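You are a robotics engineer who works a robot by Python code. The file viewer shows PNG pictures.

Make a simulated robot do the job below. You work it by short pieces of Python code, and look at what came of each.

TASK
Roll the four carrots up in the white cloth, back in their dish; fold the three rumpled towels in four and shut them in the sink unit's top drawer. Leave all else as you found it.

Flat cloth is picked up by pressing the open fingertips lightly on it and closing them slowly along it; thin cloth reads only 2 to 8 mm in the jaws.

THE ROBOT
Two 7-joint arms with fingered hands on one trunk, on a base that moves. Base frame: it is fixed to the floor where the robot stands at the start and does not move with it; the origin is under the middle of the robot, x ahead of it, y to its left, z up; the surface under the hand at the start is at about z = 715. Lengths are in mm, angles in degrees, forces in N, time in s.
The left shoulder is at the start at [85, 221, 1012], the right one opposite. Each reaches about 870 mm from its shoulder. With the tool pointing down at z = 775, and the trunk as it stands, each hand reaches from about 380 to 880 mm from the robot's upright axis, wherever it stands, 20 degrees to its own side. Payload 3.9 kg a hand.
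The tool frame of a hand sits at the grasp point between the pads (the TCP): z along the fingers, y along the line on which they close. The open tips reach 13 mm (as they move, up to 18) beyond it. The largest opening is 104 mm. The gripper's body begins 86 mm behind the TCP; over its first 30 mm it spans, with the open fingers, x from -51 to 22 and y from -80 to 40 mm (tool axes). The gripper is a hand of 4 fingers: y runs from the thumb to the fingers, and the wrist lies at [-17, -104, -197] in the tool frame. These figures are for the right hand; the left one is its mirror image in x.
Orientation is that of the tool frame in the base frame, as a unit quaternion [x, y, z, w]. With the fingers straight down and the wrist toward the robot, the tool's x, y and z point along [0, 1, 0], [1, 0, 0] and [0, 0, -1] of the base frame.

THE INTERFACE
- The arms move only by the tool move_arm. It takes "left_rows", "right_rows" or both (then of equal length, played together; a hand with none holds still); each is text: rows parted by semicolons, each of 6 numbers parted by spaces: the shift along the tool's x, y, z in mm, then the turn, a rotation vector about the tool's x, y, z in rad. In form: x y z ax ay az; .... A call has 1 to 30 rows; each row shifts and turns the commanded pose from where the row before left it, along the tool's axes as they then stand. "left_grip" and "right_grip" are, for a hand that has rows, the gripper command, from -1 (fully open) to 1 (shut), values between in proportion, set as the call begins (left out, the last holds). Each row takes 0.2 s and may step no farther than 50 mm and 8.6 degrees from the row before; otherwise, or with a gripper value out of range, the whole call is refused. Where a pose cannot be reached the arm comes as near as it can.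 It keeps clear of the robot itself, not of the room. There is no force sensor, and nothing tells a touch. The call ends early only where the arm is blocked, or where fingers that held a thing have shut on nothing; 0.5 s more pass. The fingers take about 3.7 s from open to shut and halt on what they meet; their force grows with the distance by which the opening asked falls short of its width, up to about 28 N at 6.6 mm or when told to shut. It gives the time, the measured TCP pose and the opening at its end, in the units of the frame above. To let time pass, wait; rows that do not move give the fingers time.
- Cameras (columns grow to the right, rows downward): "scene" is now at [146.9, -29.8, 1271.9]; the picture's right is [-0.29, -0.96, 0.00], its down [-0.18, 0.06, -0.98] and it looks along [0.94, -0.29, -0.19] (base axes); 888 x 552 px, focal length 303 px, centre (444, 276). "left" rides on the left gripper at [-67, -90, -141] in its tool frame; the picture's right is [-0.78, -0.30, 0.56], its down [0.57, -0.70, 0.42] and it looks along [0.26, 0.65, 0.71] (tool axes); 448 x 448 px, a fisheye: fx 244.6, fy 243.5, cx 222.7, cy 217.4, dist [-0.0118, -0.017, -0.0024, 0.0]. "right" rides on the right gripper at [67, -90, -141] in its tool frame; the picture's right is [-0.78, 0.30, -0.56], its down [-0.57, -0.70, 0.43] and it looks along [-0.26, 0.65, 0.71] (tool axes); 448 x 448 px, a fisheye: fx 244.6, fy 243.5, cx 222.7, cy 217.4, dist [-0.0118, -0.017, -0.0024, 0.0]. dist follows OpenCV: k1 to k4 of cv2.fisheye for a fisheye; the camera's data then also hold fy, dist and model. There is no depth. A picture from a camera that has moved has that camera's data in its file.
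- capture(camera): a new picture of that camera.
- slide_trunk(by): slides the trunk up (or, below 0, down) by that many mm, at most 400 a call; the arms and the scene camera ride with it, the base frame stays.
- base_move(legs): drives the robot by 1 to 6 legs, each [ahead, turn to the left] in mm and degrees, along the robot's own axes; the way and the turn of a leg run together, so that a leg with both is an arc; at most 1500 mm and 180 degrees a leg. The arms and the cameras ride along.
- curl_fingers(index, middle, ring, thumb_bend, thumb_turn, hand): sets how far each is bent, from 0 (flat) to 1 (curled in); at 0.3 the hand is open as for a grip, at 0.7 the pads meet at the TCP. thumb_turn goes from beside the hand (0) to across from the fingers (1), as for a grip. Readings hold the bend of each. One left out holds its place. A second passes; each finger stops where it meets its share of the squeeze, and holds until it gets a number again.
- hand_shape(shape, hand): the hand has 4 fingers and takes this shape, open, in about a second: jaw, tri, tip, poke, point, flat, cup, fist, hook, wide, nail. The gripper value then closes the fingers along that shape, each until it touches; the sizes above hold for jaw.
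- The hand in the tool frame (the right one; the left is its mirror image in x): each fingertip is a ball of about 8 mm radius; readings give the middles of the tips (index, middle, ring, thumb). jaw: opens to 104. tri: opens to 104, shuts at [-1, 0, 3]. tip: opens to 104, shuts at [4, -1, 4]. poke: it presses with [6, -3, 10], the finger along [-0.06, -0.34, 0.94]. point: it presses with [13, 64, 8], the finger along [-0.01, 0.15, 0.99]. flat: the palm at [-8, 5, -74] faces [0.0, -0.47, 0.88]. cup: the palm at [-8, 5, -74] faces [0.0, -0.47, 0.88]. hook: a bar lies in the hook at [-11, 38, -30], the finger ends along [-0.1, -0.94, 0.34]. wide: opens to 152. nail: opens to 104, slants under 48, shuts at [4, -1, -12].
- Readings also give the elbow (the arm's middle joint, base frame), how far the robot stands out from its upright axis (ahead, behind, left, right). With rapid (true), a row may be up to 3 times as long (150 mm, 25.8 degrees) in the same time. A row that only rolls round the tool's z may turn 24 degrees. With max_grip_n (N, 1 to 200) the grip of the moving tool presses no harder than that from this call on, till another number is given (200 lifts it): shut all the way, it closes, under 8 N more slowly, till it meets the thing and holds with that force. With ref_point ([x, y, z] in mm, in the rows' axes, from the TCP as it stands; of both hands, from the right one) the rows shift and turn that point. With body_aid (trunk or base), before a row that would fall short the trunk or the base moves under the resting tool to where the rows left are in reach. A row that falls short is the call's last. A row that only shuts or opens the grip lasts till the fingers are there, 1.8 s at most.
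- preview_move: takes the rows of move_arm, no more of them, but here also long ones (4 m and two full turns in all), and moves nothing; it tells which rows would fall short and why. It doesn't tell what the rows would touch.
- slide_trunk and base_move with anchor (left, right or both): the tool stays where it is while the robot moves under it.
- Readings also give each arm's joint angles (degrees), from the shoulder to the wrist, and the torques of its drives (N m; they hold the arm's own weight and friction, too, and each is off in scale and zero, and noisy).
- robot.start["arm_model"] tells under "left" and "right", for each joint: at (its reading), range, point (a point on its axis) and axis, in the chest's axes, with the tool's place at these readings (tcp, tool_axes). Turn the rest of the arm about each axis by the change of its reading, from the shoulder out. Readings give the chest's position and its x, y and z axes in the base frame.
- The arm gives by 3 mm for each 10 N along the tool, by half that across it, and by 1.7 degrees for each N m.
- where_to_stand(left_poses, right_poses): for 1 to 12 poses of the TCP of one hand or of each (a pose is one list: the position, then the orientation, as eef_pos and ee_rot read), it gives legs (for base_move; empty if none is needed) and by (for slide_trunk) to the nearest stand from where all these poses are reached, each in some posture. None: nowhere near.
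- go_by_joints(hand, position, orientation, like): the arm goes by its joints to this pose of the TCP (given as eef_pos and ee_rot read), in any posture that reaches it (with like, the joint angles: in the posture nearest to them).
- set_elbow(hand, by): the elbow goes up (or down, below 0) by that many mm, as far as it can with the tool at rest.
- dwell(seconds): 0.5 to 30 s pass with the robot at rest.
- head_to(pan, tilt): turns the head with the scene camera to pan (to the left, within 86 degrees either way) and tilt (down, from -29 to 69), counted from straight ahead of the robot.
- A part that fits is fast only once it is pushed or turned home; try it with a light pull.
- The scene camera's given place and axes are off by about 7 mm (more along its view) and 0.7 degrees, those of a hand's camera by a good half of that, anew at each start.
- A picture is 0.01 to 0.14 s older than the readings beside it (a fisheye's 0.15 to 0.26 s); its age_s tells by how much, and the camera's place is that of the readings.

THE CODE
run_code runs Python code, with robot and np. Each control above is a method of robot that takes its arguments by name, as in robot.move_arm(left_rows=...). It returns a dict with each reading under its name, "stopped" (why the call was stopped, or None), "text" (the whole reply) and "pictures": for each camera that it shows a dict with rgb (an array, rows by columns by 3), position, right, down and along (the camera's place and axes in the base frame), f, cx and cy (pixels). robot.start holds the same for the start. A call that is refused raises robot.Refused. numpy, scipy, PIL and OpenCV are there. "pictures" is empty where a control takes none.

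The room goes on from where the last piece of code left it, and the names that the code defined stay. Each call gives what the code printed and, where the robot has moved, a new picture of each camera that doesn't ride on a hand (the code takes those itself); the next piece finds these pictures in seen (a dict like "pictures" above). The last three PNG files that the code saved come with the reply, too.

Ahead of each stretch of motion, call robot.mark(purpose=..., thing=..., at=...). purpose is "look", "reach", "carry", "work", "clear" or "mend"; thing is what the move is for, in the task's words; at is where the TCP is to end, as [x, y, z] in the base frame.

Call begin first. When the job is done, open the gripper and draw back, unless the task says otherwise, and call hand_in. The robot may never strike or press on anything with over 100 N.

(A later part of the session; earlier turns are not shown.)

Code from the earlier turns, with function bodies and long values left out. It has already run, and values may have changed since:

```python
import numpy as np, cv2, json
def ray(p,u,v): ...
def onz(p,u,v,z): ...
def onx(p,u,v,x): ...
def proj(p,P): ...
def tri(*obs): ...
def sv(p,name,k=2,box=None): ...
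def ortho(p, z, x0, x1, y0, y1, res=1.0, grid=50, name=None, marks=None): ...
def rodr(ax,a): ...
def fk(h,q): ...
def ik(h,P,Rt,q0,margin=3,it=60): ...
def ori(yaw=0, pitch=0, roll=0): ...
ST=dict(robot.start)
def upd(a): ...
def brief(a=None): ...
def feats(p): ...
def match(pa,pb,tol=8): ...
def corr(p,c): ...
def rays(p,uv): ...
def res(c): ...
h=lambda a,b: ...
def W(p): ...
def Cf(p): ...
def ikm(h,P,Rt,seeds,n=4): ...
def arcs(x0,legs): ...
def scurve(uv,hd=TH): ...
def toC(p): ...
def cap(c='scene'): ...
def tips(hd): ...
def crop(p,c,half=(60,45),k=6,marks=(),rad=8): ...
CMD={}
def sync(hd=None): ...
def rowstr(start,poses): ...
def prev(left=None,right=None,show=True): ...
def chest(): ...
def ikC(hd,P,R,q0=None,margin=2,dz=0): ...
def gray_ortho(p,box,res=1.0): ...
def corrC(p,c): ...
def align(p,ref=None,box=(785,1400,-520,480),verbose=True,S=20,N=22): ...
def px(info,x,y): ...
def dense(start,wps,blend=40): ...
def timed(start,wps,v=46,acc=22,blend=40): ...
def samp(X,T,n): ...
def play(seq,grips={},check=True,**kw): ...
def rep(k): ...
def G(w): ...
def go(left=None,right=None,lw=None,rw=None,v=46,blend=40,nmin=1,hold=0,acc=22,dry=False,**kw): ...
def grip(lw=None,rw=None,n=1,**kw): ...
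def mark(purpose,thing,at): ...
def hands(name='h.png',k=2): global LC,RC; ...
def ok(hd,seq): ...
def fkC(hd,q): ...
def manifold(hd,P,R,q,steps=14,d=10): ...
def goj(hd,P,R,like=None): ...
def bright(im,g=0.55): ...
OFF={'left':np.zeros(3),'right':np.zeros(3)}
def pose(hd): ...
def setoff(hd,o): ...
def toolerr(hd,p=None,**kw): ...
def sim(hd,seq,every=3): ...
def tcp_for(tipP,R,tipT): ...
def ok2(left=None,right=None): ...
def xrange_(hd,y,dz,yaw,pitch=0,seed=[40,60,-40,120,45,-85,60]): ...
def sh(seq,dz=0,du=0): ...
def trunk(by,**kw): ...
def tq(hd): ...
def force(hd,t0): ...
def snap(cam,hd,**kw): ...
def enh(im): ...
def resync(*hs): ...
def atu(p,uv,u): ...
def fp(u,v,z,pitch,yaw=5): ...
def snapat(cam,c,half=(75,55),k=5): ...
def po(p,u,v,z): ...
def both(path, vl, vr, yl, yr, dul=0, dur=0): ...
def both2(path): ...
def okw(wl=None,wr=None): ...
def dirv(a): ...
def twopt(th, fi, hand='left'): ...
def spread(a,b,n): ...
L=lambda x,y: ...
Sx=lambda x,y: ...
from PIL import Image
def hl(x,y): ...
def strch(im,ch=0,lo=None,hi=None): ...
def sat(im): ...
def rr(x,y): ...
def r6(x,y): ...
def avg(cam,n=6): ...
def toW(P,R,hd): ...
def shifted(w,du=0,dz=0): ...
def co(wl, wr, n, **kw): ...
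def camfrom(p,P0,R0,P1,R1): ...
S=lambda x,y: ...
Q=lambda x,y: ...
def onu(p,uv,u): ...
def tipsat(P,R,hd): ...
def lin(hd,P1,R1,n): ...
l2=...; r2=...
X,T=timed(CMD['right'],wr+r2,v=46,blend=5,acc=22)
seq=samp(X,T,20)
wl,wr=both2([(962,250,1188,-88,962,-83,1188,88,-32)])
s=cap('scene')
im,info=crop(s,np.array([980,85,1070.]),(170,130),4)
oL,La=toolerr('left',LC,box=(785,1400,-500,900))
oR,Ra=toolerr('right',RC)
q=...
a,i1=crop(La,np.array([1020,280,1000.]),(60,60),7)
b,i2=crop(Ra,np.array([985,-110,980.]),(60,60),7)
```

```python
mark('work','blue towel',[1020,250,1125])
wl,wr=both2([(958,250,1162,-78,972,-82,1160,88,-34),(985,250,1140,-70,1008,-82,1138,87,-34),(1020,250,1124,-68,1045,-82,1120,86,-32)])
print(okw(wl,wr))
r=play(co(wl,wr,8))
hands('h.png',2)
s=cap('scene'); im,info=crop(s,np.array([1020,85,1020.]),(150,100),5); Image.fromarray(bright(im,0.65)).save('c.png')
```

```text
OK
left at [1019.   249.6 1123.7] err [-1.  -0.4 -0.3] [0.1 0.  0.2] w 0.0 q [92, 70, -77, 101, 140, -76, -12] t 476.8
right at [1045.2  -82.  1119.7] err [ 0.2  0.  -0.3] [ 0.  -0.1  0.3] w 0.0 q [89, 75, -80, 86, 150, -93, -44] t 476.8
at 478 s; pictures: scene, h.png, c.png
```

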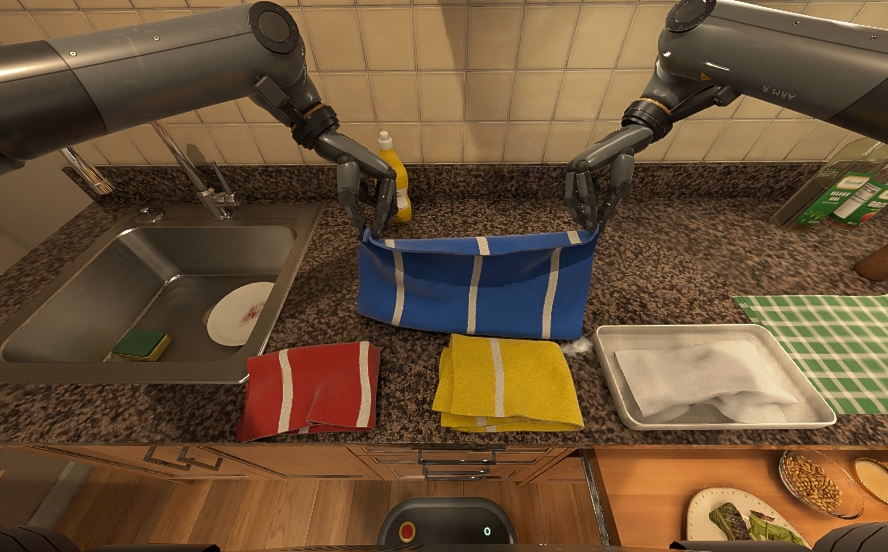

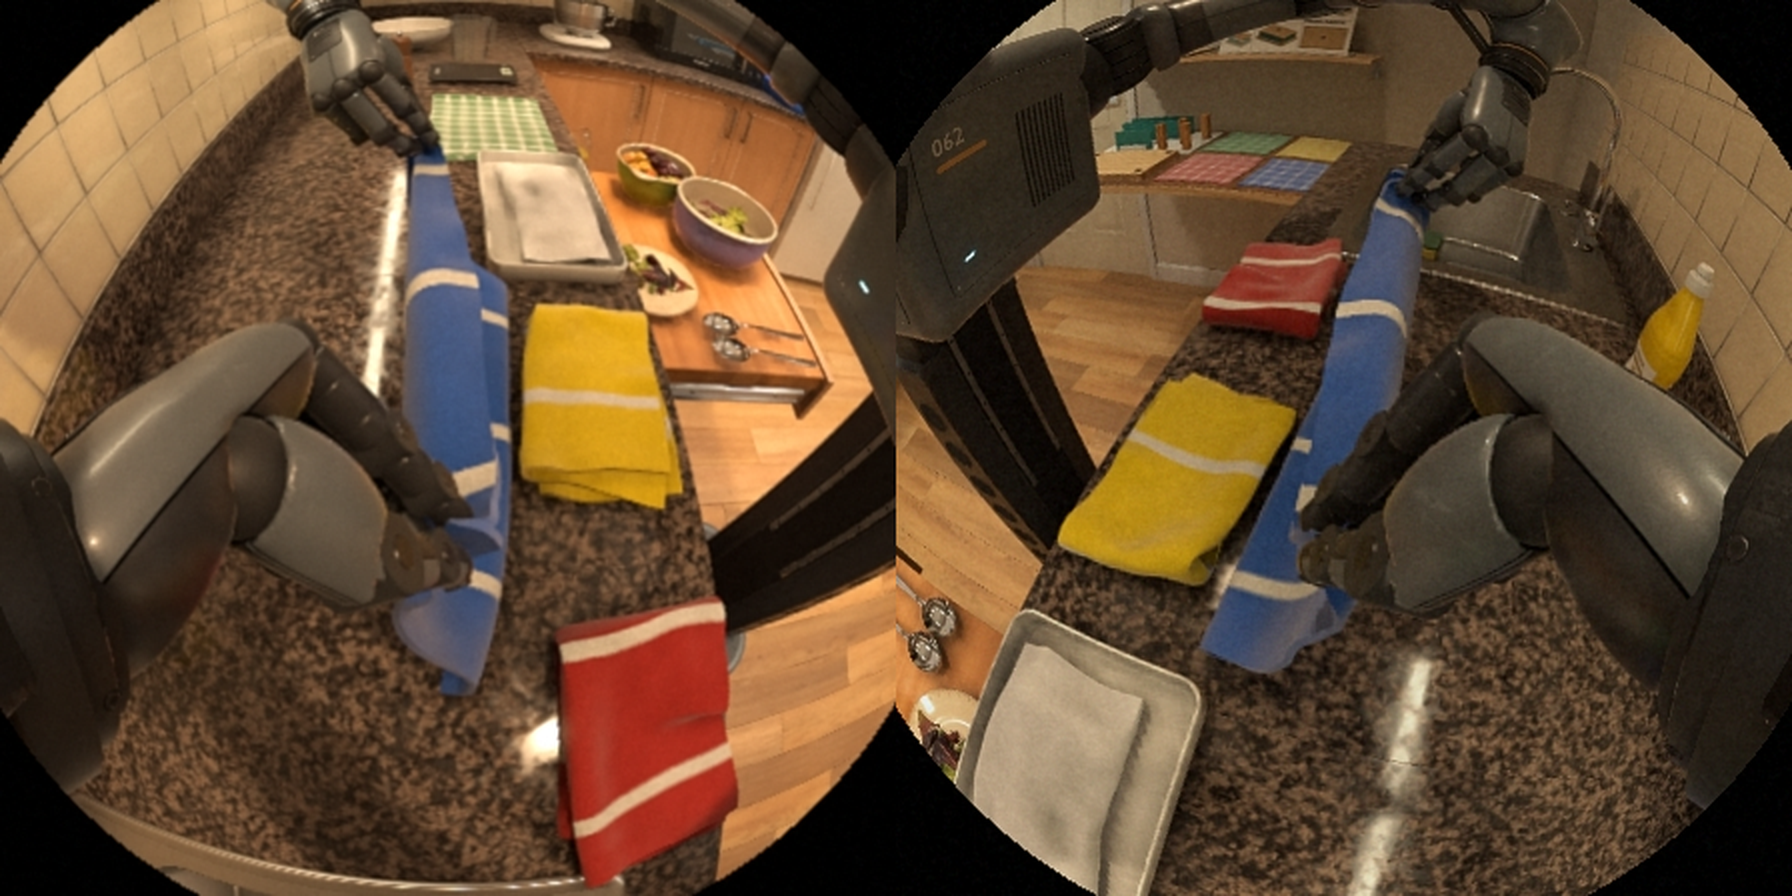

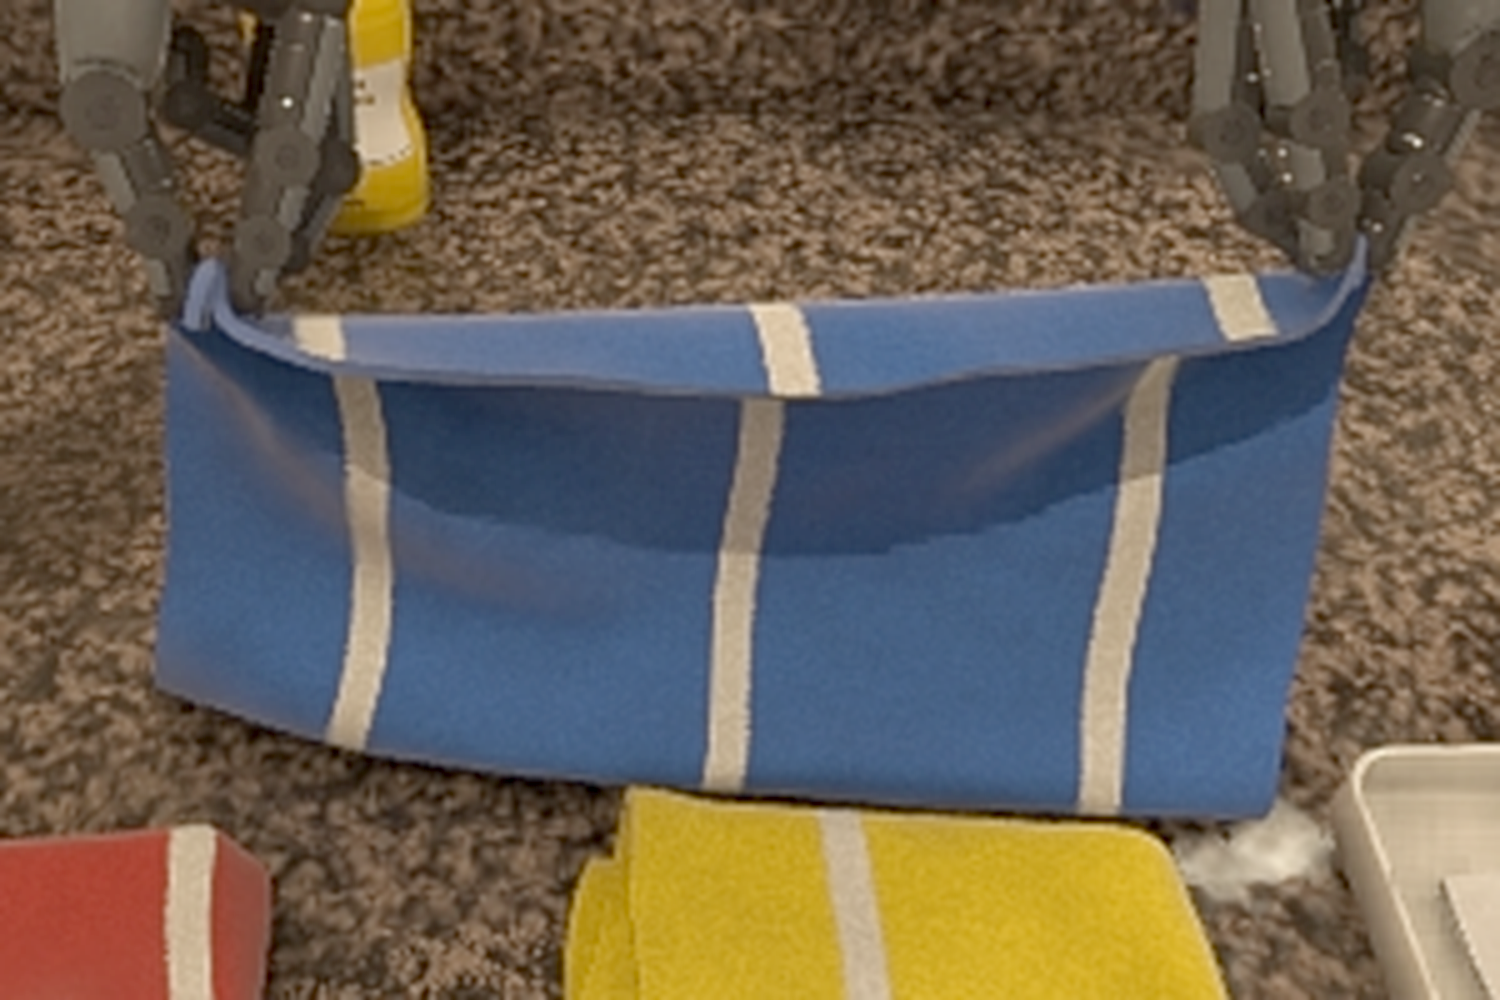

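```python
wl,wr=both2([(1065,250,1136,-72,1068,-82,1124,86,-31),(1118,250,1126,-76,1100,-82,1116,85,-27)])
print(okw(wl,wr))
r=play(co(wl,wr,7))
hands('h.png',2)
s=cap('scene'); im,info=crop(s,np.array([1070,85,1020.]),(150,100),5); Image.fromarray(bright(im,0.65)).save('c.png')
```

```text
OK
left at [1117.2  249.3 1125. ] err [-0.8 -0.7 -1. ] [0.  0.2 0.1] w 0.0 q [92, 53, -74, 70, 137, -86, -30] t 479.8
right at [1099.7  -81.7 1116.3] err [-0.3  0.3  0.3] [ 0.3 -0.1  0.3] w 0.0 q [89, 67, -78, 73, 145, -94, -48] t 479.8
at 481 s; pictures: scene, h.png, c.png
```

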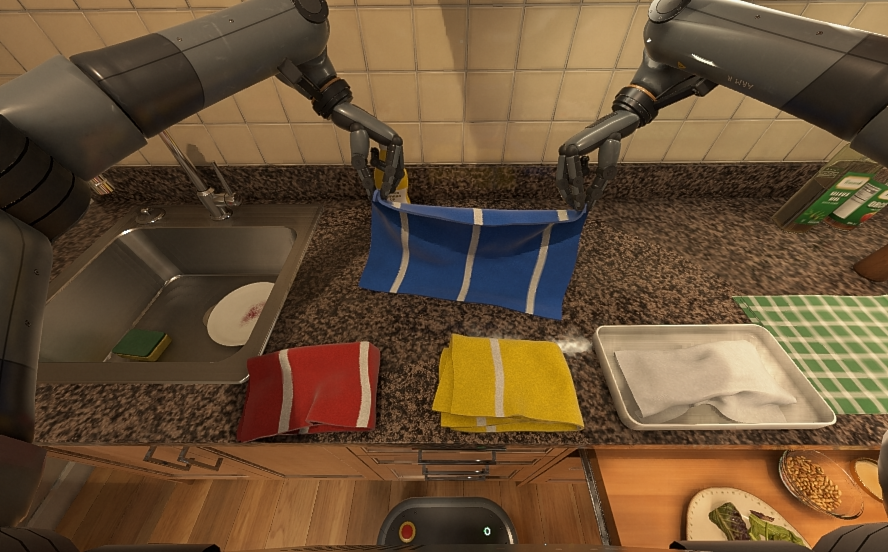

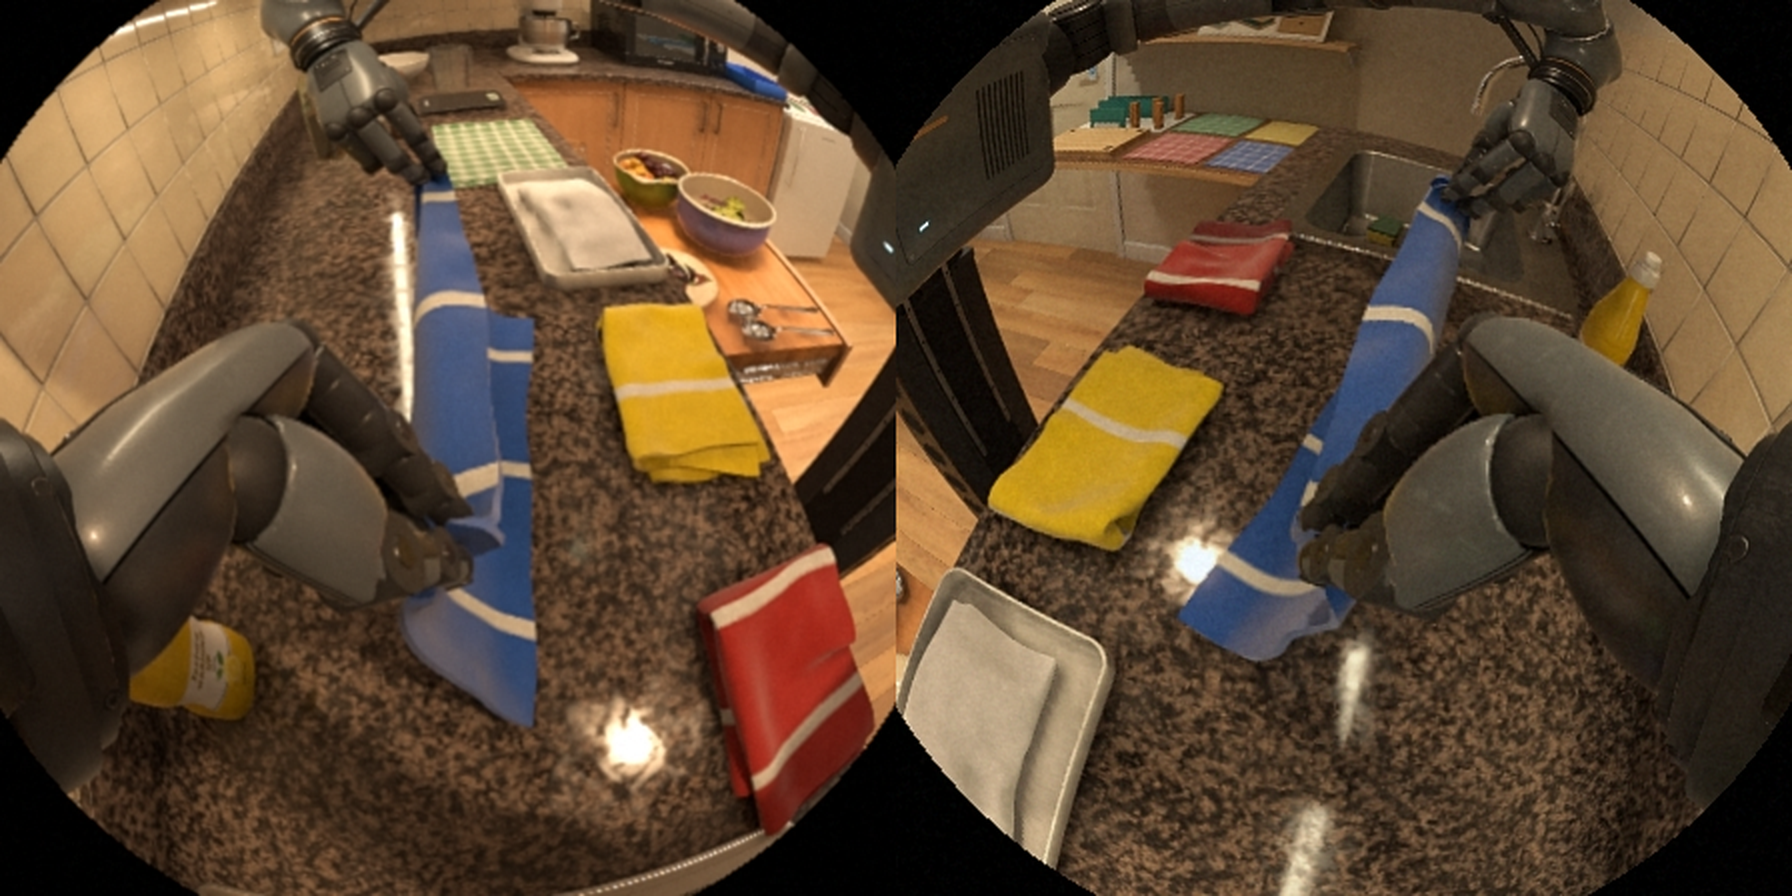

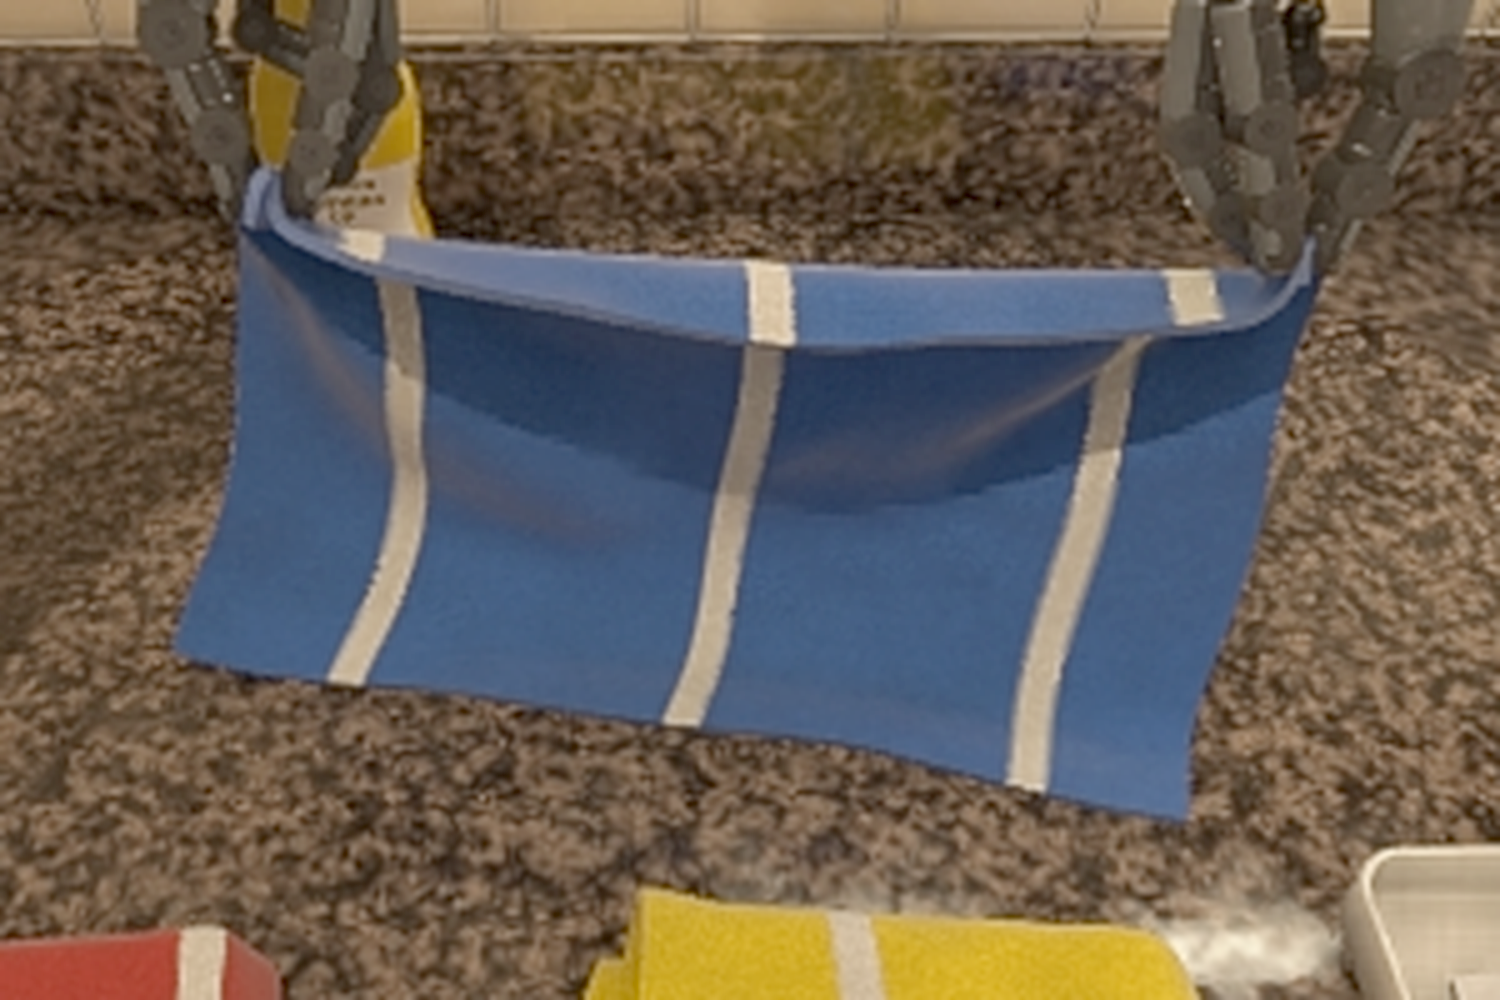

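```python
oL,La=toolerr('left',LC,box=(785,1400,-500,900)); oR,Ra=toolerr('right',RC); s2,c=align(s)
print('ll',tri((s2,*px(info,175,652)),(La,*hl(533,727))),'lr',tri((s2,*px(info,1188,820)),(Ra,*hl(1180-896,618))))
for q in [(175,652),(345,683),(683,725),(1027,788),(1188,820)]: print(onz(s2,*px(info,*q),912).round())
```

```text
n 199 med 0.11 c [-0.73  0.79 -0.73 -4.4   3.08 -2.67]
left camera says TCP shift [-7.6  0.9 -1.9] OFF [-6.5  2.2 -4. ]
n 91 med 0.07 c [-0.02 -1.15 -0.26  1.42  4.58 -0.99]
right camera says TCP shift [ 5.   4.5 -0.9] OFF [ 7.   2.6 -0.3]
n 230 med 0.04 c [-0.01 -0.05  0.01 -0.58  0.15 -0.24]
ll (array([1083.9,  325.8,  915.8]), [0.8, 0.8]) lr (array([1002.8,  -86.8,  911.5]), [1.1, 1.1])
[1087.  327.  912.]
[1070.  251.  912.]
[1048.  109.  912.]
[1017.  -27.  912.]
[1002.  -87.  912.]
at 481 s; pictures: none, as the robot has not moved
```

```python
ang=np.radians(-11.4); e_=np.array([np.cos(ang),np.sin(ang),0]); t_=np.array([-np.sin(ang),np.cos(ang),0]); hc=np.array([1043.5,119.5,0])
def row(a,z,yl,yr,p,half=166):
    L=hc+a*e_+half*t_; R=hc+a*e_-half*t_; return (L[0],L[1],z,yl,R[0],R[1],z,yr,p)
rows=[row(112,1070,-82,82,-18),row(146,1022,-86,79,-4),row(112,985,-94,79,0),row(70,964,-99,79,0),row(36,955,-101,79,0)]
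print(np.array(rows).round())
wl,wr=both2(rows); print(okw(wl,wr))
mark('work','blue towel',wl[-1][0])
r=play(co(wl,wr,18))
hands('h.png',2)
s=cap('scene'); im,info=crop(s,np.array([1100,110,920.]),(130,70),6); Image.fromarray(bright(im,0.65)).save('c.png')
```

```text
[[1186.  260. 1070.  -82. 1120.  -65. 1070.   82.  -18.]
 [1219.  253. 1022.  -86. 1154.  -72. 1022.   79.   -4.]
 [1186.  260.  985.  -94. 1120.  -65.  985.   79.    0.]
 [1145.  268.  964.  -99. 1079.  -57.  964.   79.    0.]
 [1112.  275.  955. -101. 1046.  -50.  955.   79.    0.]]
OK
left at [1109.8  275.   954.6] err [-1.8 -0.1 -0.4] [0.  0.3 0.4] w 0.0 q [74, 60, -75, 89, 125, -65, -68] t 484.6
right at [1046.   -50.3  955.7] err [0.1 0.1 0.7] [0.  0.  0.1] w 0.0 q [78, 87, -88, 120, 121, -41, -47] t 484.6
at 485 s; pictures: scene, h.png, c.png
```

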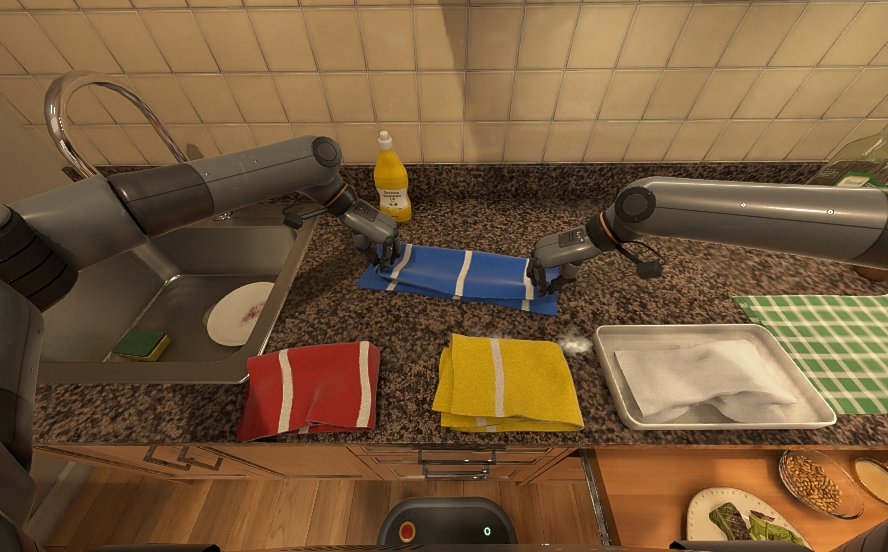

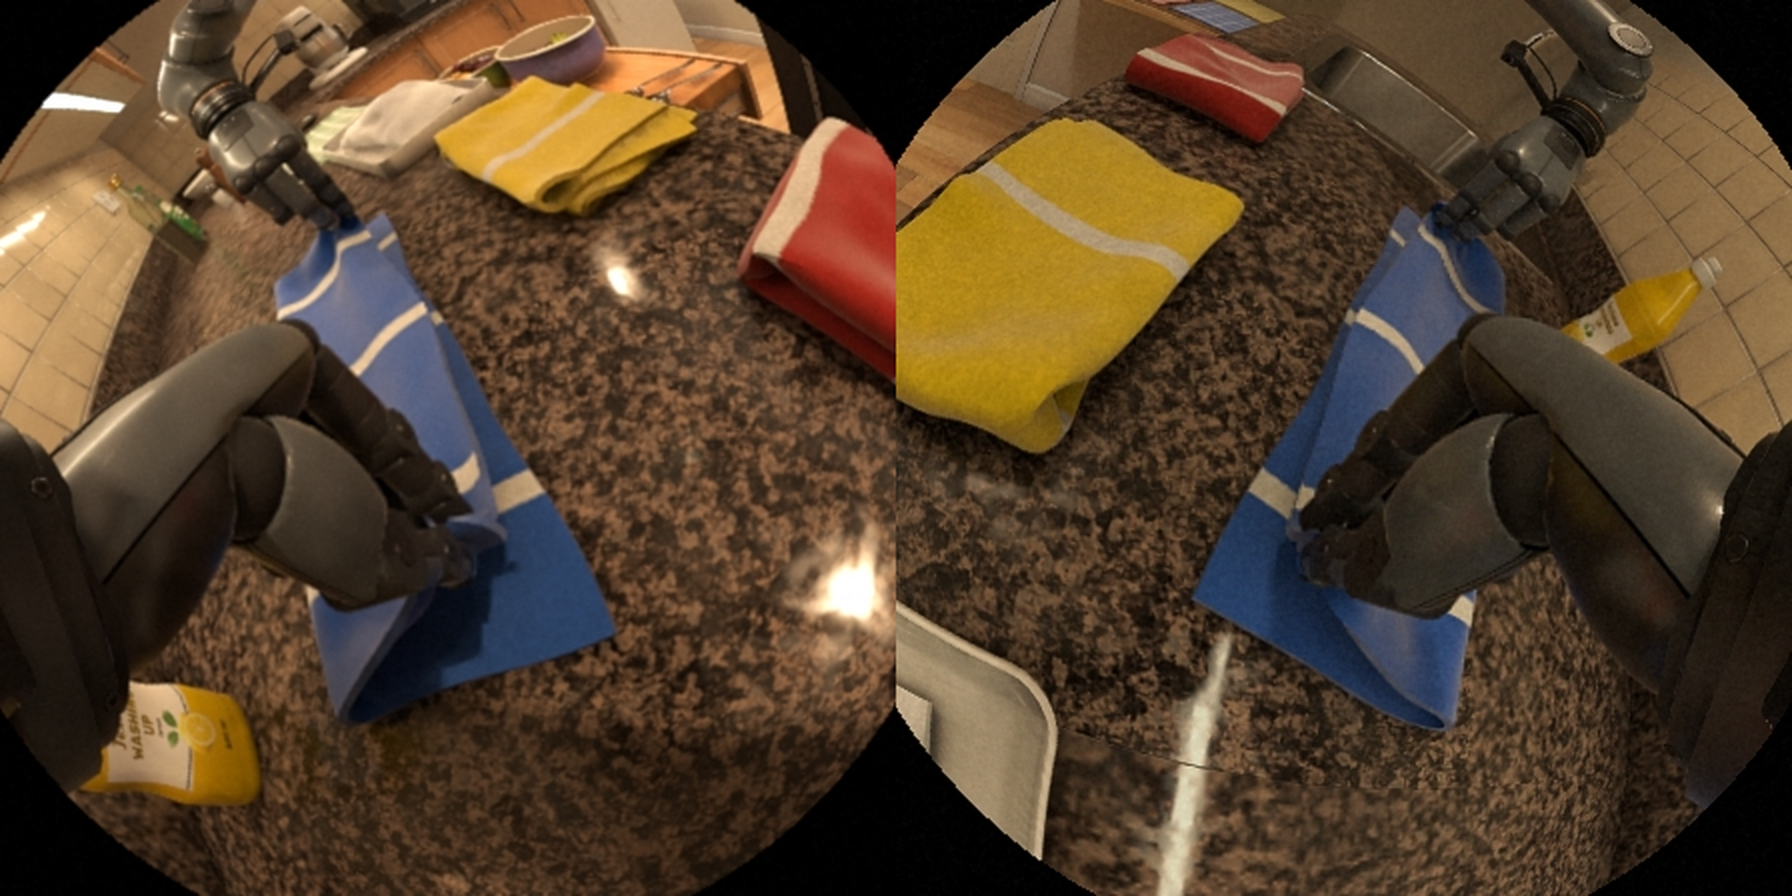

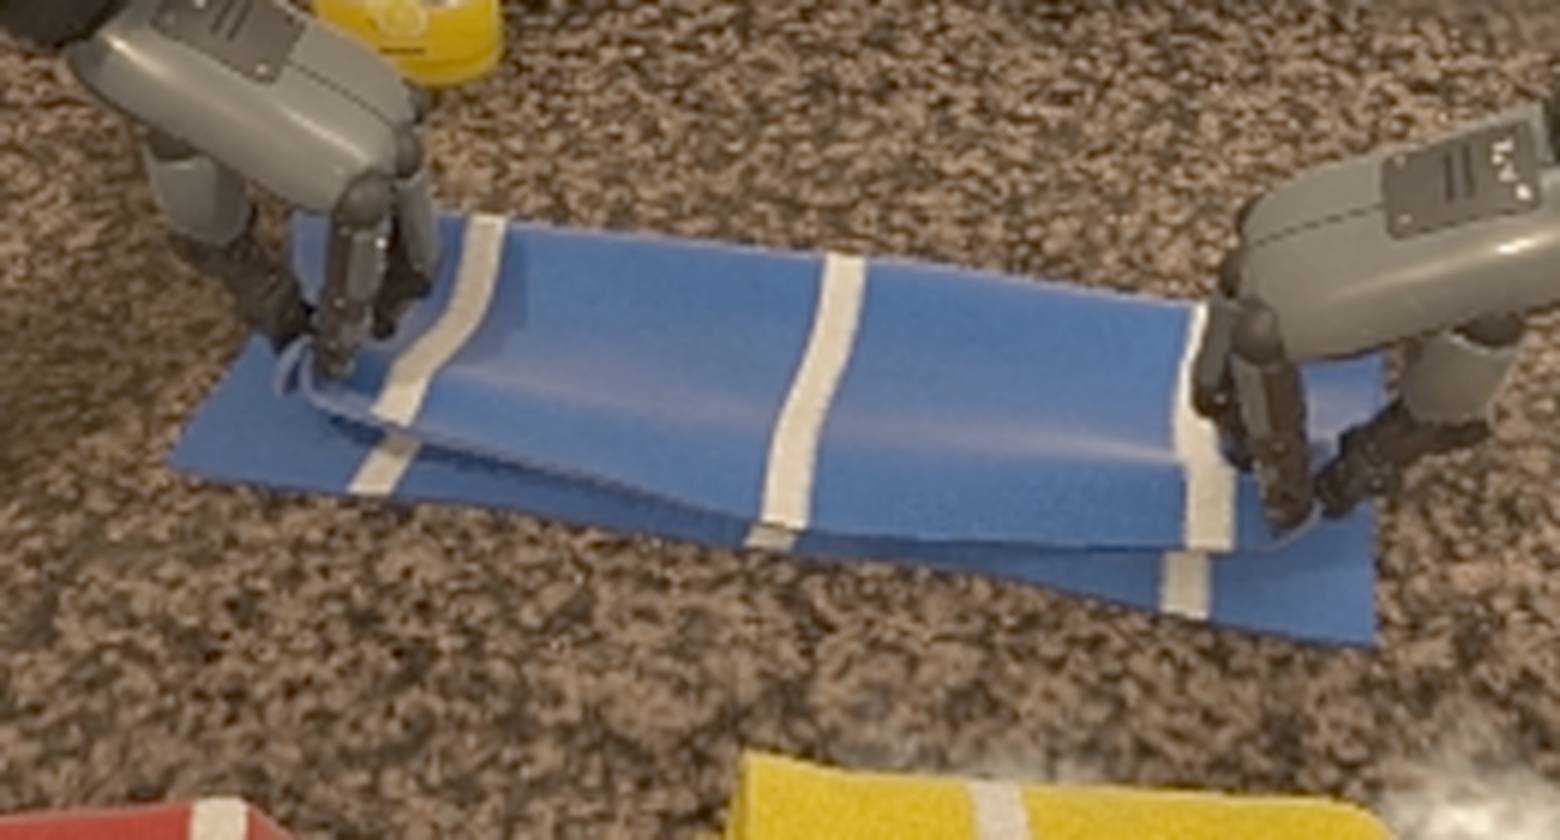

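```python
oL,La=toolerr('left',LC,box=(785,1400,-500,900)); oR,Ra=toolerr('right',RC); s2,c=align(s)
for nm,q,hh in [('low L corner',(172,465),(La,613,637)),('low R corner',(1375,645),(Ra,1195-896,597)),('up mid',(785,527),(Ra,1352-896,313)),('low mid',(770,547),(La,437,320)),('up Lstripe',(393,420),(La,478,464)),('low Lstripe',(370,495),(La,535,481)),('up Rstripe',(1210,550),(La,368,233)),('low Rstripe',(1185,615),(Ra,1256-896,480)),('fold L',(295,215),(La,345,720)),('fold R',(1385,358),(Ra,1450-896,728))]:
    X,res=tri((s2,*px(info,*q)),(hh[0],*hl(hh[1],hh[2]))); d=X-hc; print(nm,X,res,'a',round(d@e_,1),'t',round(d@t_,1))
```

```text
n 53 med 0.1 c [-0.43  0.81 -0.46 -4.19  3.05 -4.17]
left camera says TCP shift [-7.   1.6 -4.1] OFF [-6.5  2.2 -4. ]
n 79 med 0.17 c [ 0.2  -1.23 -0.17  4.9   3.57 -1.69]
right camera says TCP shift [8.1 3.8 0.4] OFF [ 7.   2.6 -0.3]
n 194 med 0.05 c [-0.01 -0.07  0.   -0.6   0.02 -0.47]
low L corner [1092.5  333.8  907.7] [0.4, 0.4] a 5.7 t 219.8
low R corner [1011.6  -80.5  913. ] [0.4, 0.4] a 8.3 t -202.4
up mid [1051.5  112.4  922.1] [1.5, 1.5] a 9.2 t -5.4
low mid [1054.4  117.   910.5] [0.9, 0.9] a 11.2 t -0.3
up Lstripe [1088.4  248.7  937.4] [0.3, 0.3] a 18.5 t 135.5
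low Lstripe [1075.9  258.5  912.1] [0.5, 0.5] a 4.3 t 142.7
up Rstripe [1039.3  -28.6  928.8] [0.8, 0.8] a 25.2 t -146.0
low Rstripe [1023.5  -20.2  913.1] [0.4, 0.4] a 8.0 t -140.9
fold L [1206.1  301.8  928. ] [2.1, 2.1] a 123.4 t 210.8
fold R [1136.2 -112.2  924.4] [5.9, 5.9] a 136.7 t -208.8
at 485 s; pictures: none, as the robot has not moved
```

```python
PL=CMD['left'][0]-8*e_+4*t_; PR=CMD['right'][0]-14*e_+4*t_; RL_,RR_=CMD['left'][1],CMD['right'][1]
PL[2]=PR[2]=961
r=go(left=[(PL,RL_)],right=[(PR,RR_)],v=10,nmin=3)
mark('clear','blue towel',PL+[0,15,24])
r=go(left=[(PL+7*t_+[0,0,6],RL_),(PL+15*t_+[0,0,24],RL_)],right=[(PR-7*t_+[0,0,6],RR_),(PR-15*t_+[0,0,24],RR_)],lw=50,rw=50,nmin=9)
hands('h.png',2)
oL,La=toolerr('left',LC,box=(785,1400,-500,900)); oR,Ra=toolerr('right',RC); s=cap('scene')
ims=[bright(ortho(p,915,960,1260,-160,380,res=0.6,grid=20),0.65) for p in (s,La,Ra)]
Image.fromarray(np.vstack(ims)).save('o.png')
```

```text
left at [1104.1  280.2  960.9] err [-0.5 -0.4 -0.1] [0.  0.3 0.4] w 0.0 q [75, 62, -76, 91, 126, -64, -68] t 486.1
right at [1033.2  -43.4  961.2] err [0.2 0.3 0.2] [0.  0.1 0.1] w 0.0 q [78, 88, -88, 123, 119, -40, -44] t 486.1
left at [1106.5  295.1  985.1] err [-1.  -0.2  0.1] [-0.1  0.3  0.4] w 50.5 q [76, 64, -74, 90, 127, -68, -68] t 488.3
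right at [1030.5  -57.9  985.9] err [0.4 0.5 0.9] [0.  0.1 0.1] w 49.7 q [79, 92, -86, 124, 123, -44, -46] t 488.3
n 72 med 0.1 c [-0.39  0.79 -0.53 -3.61  3.3  -3.71]
left camera says TCP shift [-6.5  1.9 -3.7] OFF [-6.5  2.2 -4. ]
n 69 med 0.13 c [ 0.2  -1.29 -0.11  4.43  3.14 -2.68]
right camera says TCP shift [ 7.7  3.5 -0.5] OFF [ 7.   2.6 -0.3]
at 488 s; pictures: scene, h.png, o.png
```

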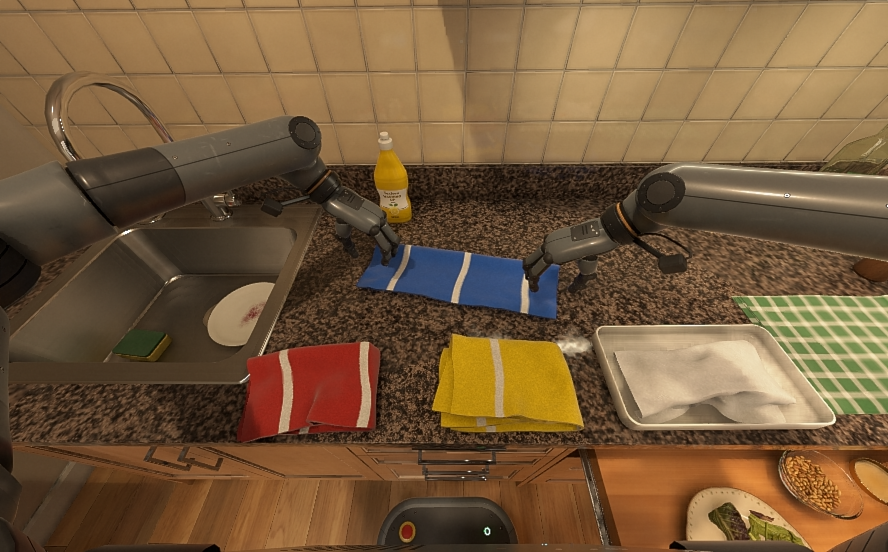

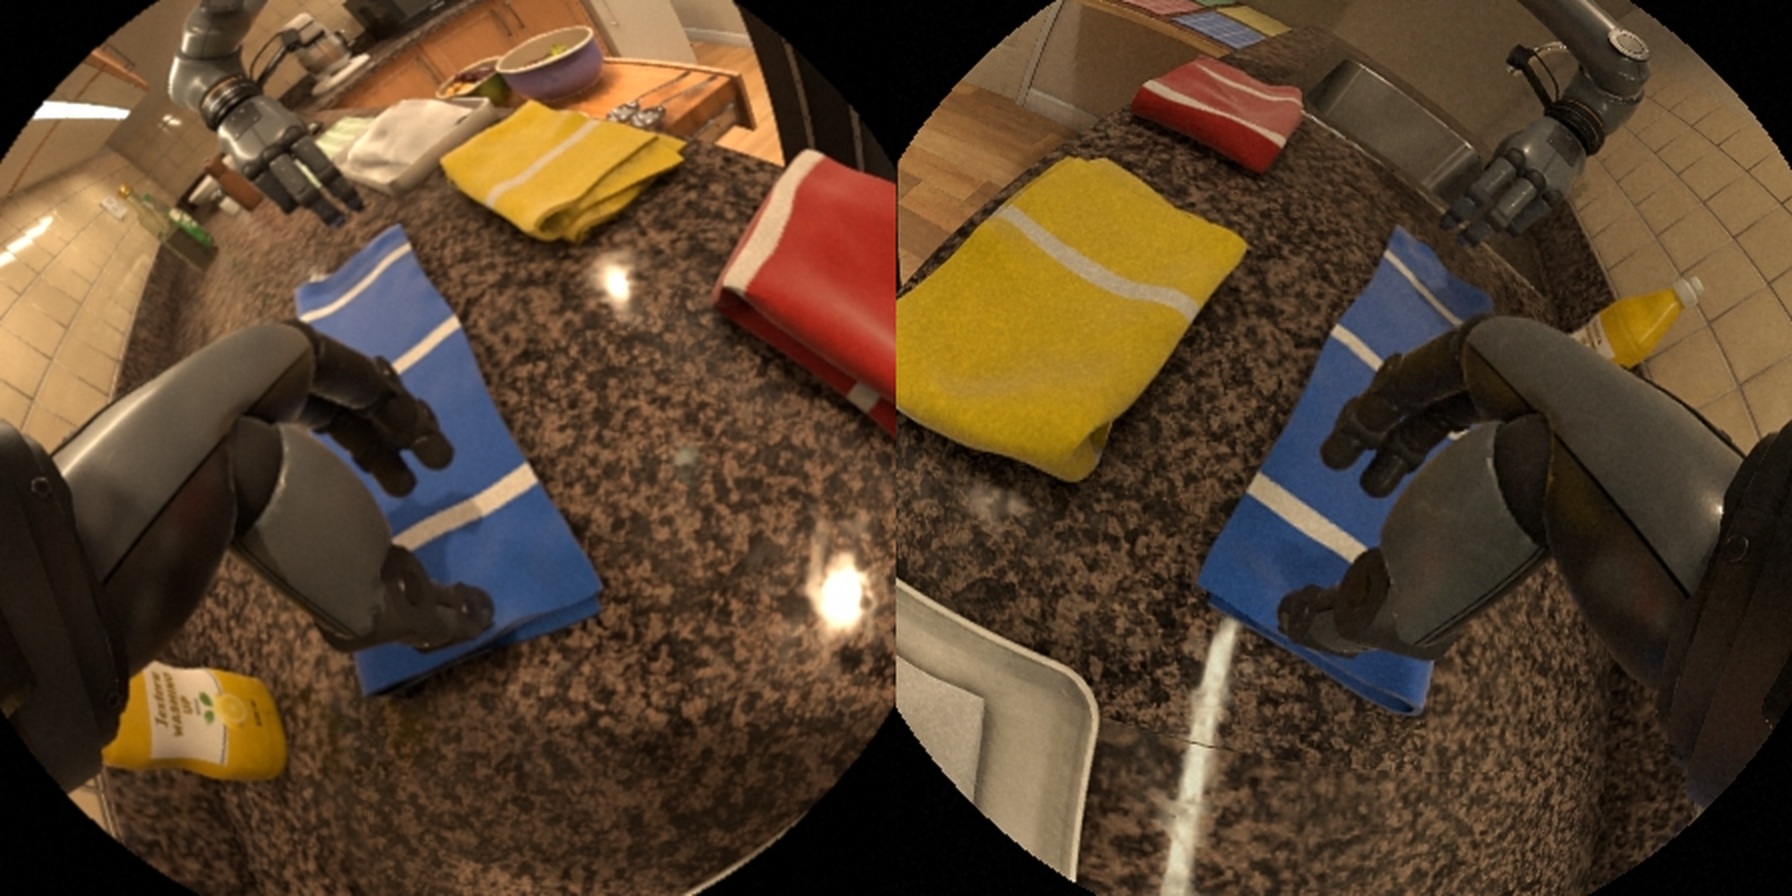

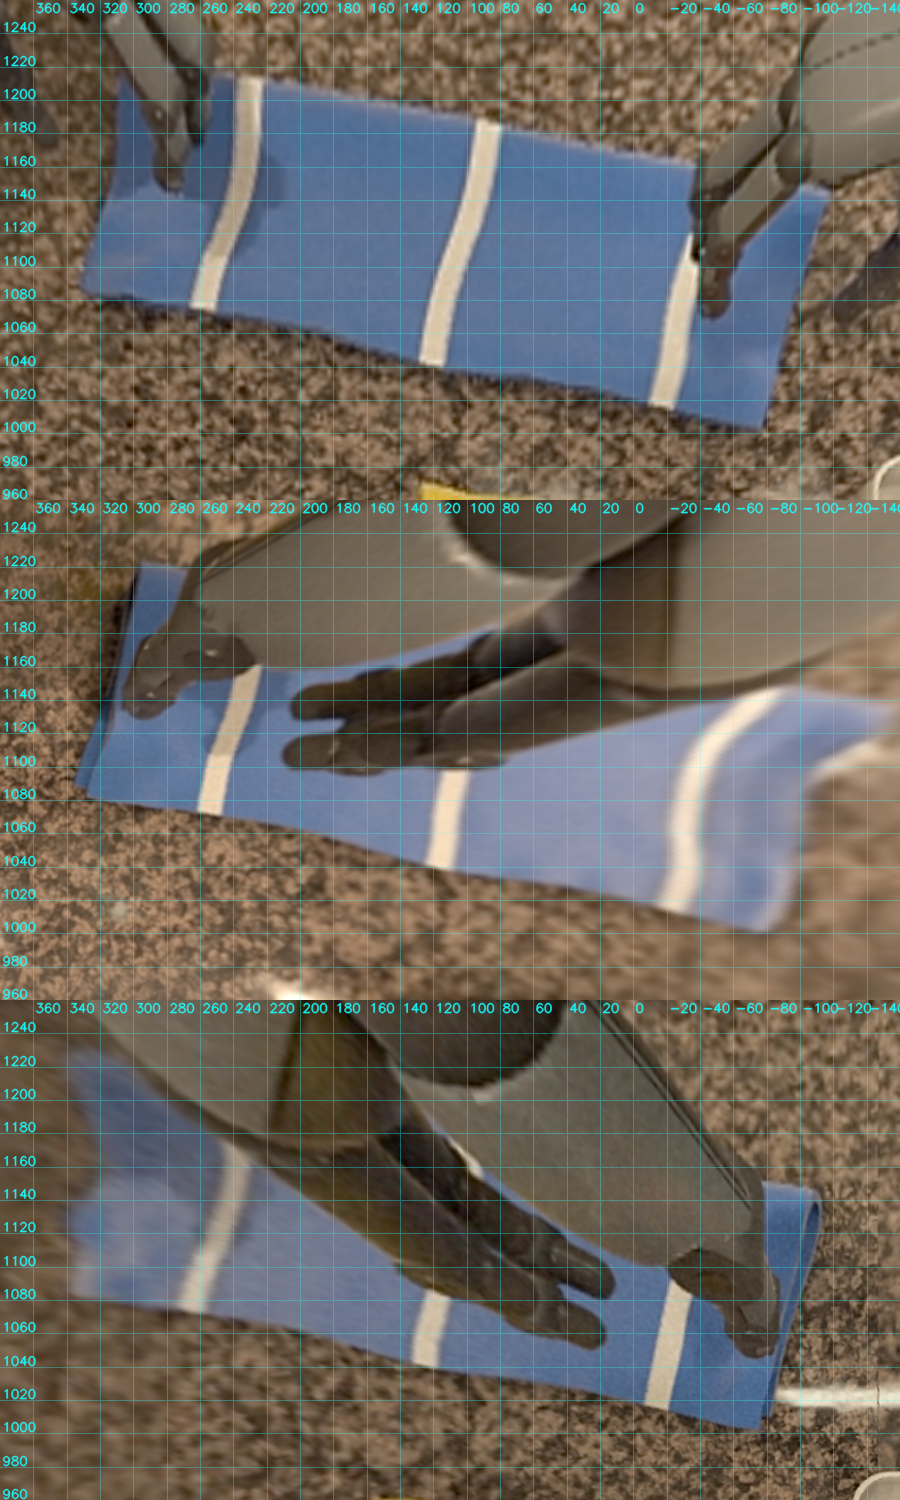

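```python
setoff('left',np.array([-6.7,2.0,-3.8])); sync()
a2=np.radians(-10.8); eb=np.array([np.cos(a2),np.sin(a2),0]); tb=np.array([-np.sin(a2),np.cos(a2),0])
Pm=np.array([1113,110,923.2])+16*tb-4*eb; RM=ori(-100.8,0); print(Pm)
WL=[(Pm+[-4,80,62],RM),(Pm+[0,0,42],RM),(Pm,RM),(Pm+[-30,30,200],ori(-98,-4)),([1045,300,1150],ori(-93,-22)),([1040,415,1142],ori(-90,-36)),([1040,400,1105],ori(-90,-40)),([1040,260,1078],ori(-90,-40)),([1040,140,990],ori(-90,-33)),([1040,95,955],ori(-90,-27))]
WR=[([960,-200,1040],ori(55,0))]*len(WL)
print(okw(WL,WR))
X,T=timed(CMD['left'],WL,v=46,blend=5,acc=22); q=np.array(ST['left_joint angles'])
for P,R in samp(X,T,30)[::2]:
    q,e=ikC('left',P-OFF['left'],R,q); J=fkC('left',q)[2]; print(P.round(),q.round().astype(int),'elb',J[3].round(),'j6',J[5].round())
```

```text
[1112.06895203  126.46612127  923.2       ]
OK
[1107.  285.  985.] [ 76  63 -74  91 127 -67 -67] elb [ 848.  550. 1252.] j6 [1150.  383. 1185.]
[1108.  222.  985.] [ 79  56 -75  91 124 -63 -60] elb [ 870.  522. 1250.] j6 [1151.  320. 1185.]
[1111.  147.  970.] [ 81  45 -77  86 120 -59 -55] elb [ 897.  476. 1240.] j6 [1154.  245. 1171.]
[1110.  129.  940.] [ 79  41 -79  84 118 -56 -54] elb [ 903.  460. 1226.] j6 [1152.  226. 1141.]
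[1098.  140. 1015.] [ 86  48 -77  92 120 -60 -48] elb [ 893.  481. 1267.] j6 [1138.  232. 1218.]
[1087.  151. 1090.] [ 92  53 -74  95 124 -65 -42] elb [ 881.  494. 1304.] j6 [1124.  239. 1296.]
[1072.  197. 1131.] [ 96  61 -74 100 124 -72 -39] elb [ 858.  517. 1331.] j6 [1104.  265. 1345.]
[1053.  270. 1144.] [ 99  70 -76 107 122 -79 -37] elb [ 825.  548. 1347.] j6 [1079.  305. 1368.]
[1043.  345. 1147.] [100  77 -79 111 118 -85 -38] elb [ 797.  570. 1352.] j6 [1067.  345. 1373.]
[1040.  412. 1134.] [100  82 -83 113 111 -90 -39] elb [ 779.  584. 1349.] j6 [1063.  376. 1358.]
[1040.  355. 1096.] [ 99  73 -85 115 107 -86 -30] elb [ 817.  558. 1343.] j6 [1063.  307. 1318.]
[1040.  280. 1082.] [100  61 -85 112 106 -85 -21] elb [ 856.  515. 1340.] j6 [1063.  232. 1303.]
[1040.  215. 1045.] [ 98  51 -86 108 103 -80 -16] elb [ 885.  476. 1324.] j6 [1063.  177. 1268.]
[1040.  153.  999.] [ 95  41 -87 103 100 -74 -12] elb [ 907.  436. 1299.] j6 [1063.  129. 1225.]
[1040.  103.  961.] [ 92  35 -88  98  96 -67 -10] elb [ 917.  410. 1272.] j6 [1063.  101. 1188.]
at 488 s; pictures: scene
```

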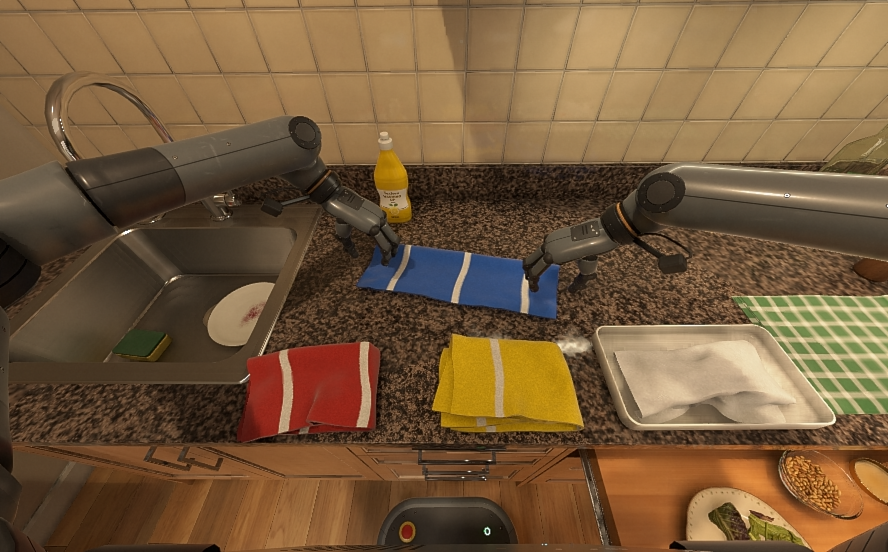

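```python
mark('reach','blue towel',Pm)
wl=[(Pm+[-3,70,58],RM),(Pm+[0,0,40],RM),(Pm+[0,0,8],RM,0.6),(Pm,RM,0.2)]
wr=[([990,-130,1020],ori(68,0)),([960,-200,1040],ori(55,0))]
r=go(left=wl,right=wr,lw=70,blend=22,nmin=9)
dz=pose('left')[0][2]-Pm[2]; print('deflection',dz,tips('left').round(1))
if dz<1.5:
    r=go(left=[(Pm-[0,0,2.5],RM)],v=8,nmin=1)
r=grip(lw=0,n=15,max_grip_n=7)
mark('work','blue towel',Pm+[0,0,62])
r=go(left=[(Pm+[0,0,62],RM)],v=16,acc=8,lw=0,max_grip_n=200)
hands('h.png',2)
```

```text
left at [1111.6  125.8  925.6] err [-0.5 -0.7  2.4] [-0.1 -0.5  0.1] w 68.5 q [78, 40, -79, 83, 118, -55, -56] t 490.7
right at [ 958.8 -199.8 1039.5] err [-1.2  0.2 -0.5] [ 0.1 -0.   0.2] w 49.7 q [82, 127, -88, 134, 130, -47, -45] t 490.7
deflection 2.3999999999999773 [[1092.6   86.7  921.3]
 [1114.1   82.5  922. ]
 [1141.9  127.3  979.8]
 [1120.1  169.1  922.7]]
left at [1111.7  125.   926.5] err [-0.4 -1.5  3.3] [-0.1 -0.6  0.1] w 4.9 q [78, 40, -79, 83, 118, -55, -56] t 496.9
left at [1111.2  125.7  984.4] err [-0.9 -0.8 -0.8] [-0.1 -0.3 -0.3] w 0.0 q [83, 43, -77, 86, 120, -59, -53] t 498.6
at 499 s; pictures: scene, h.png
```

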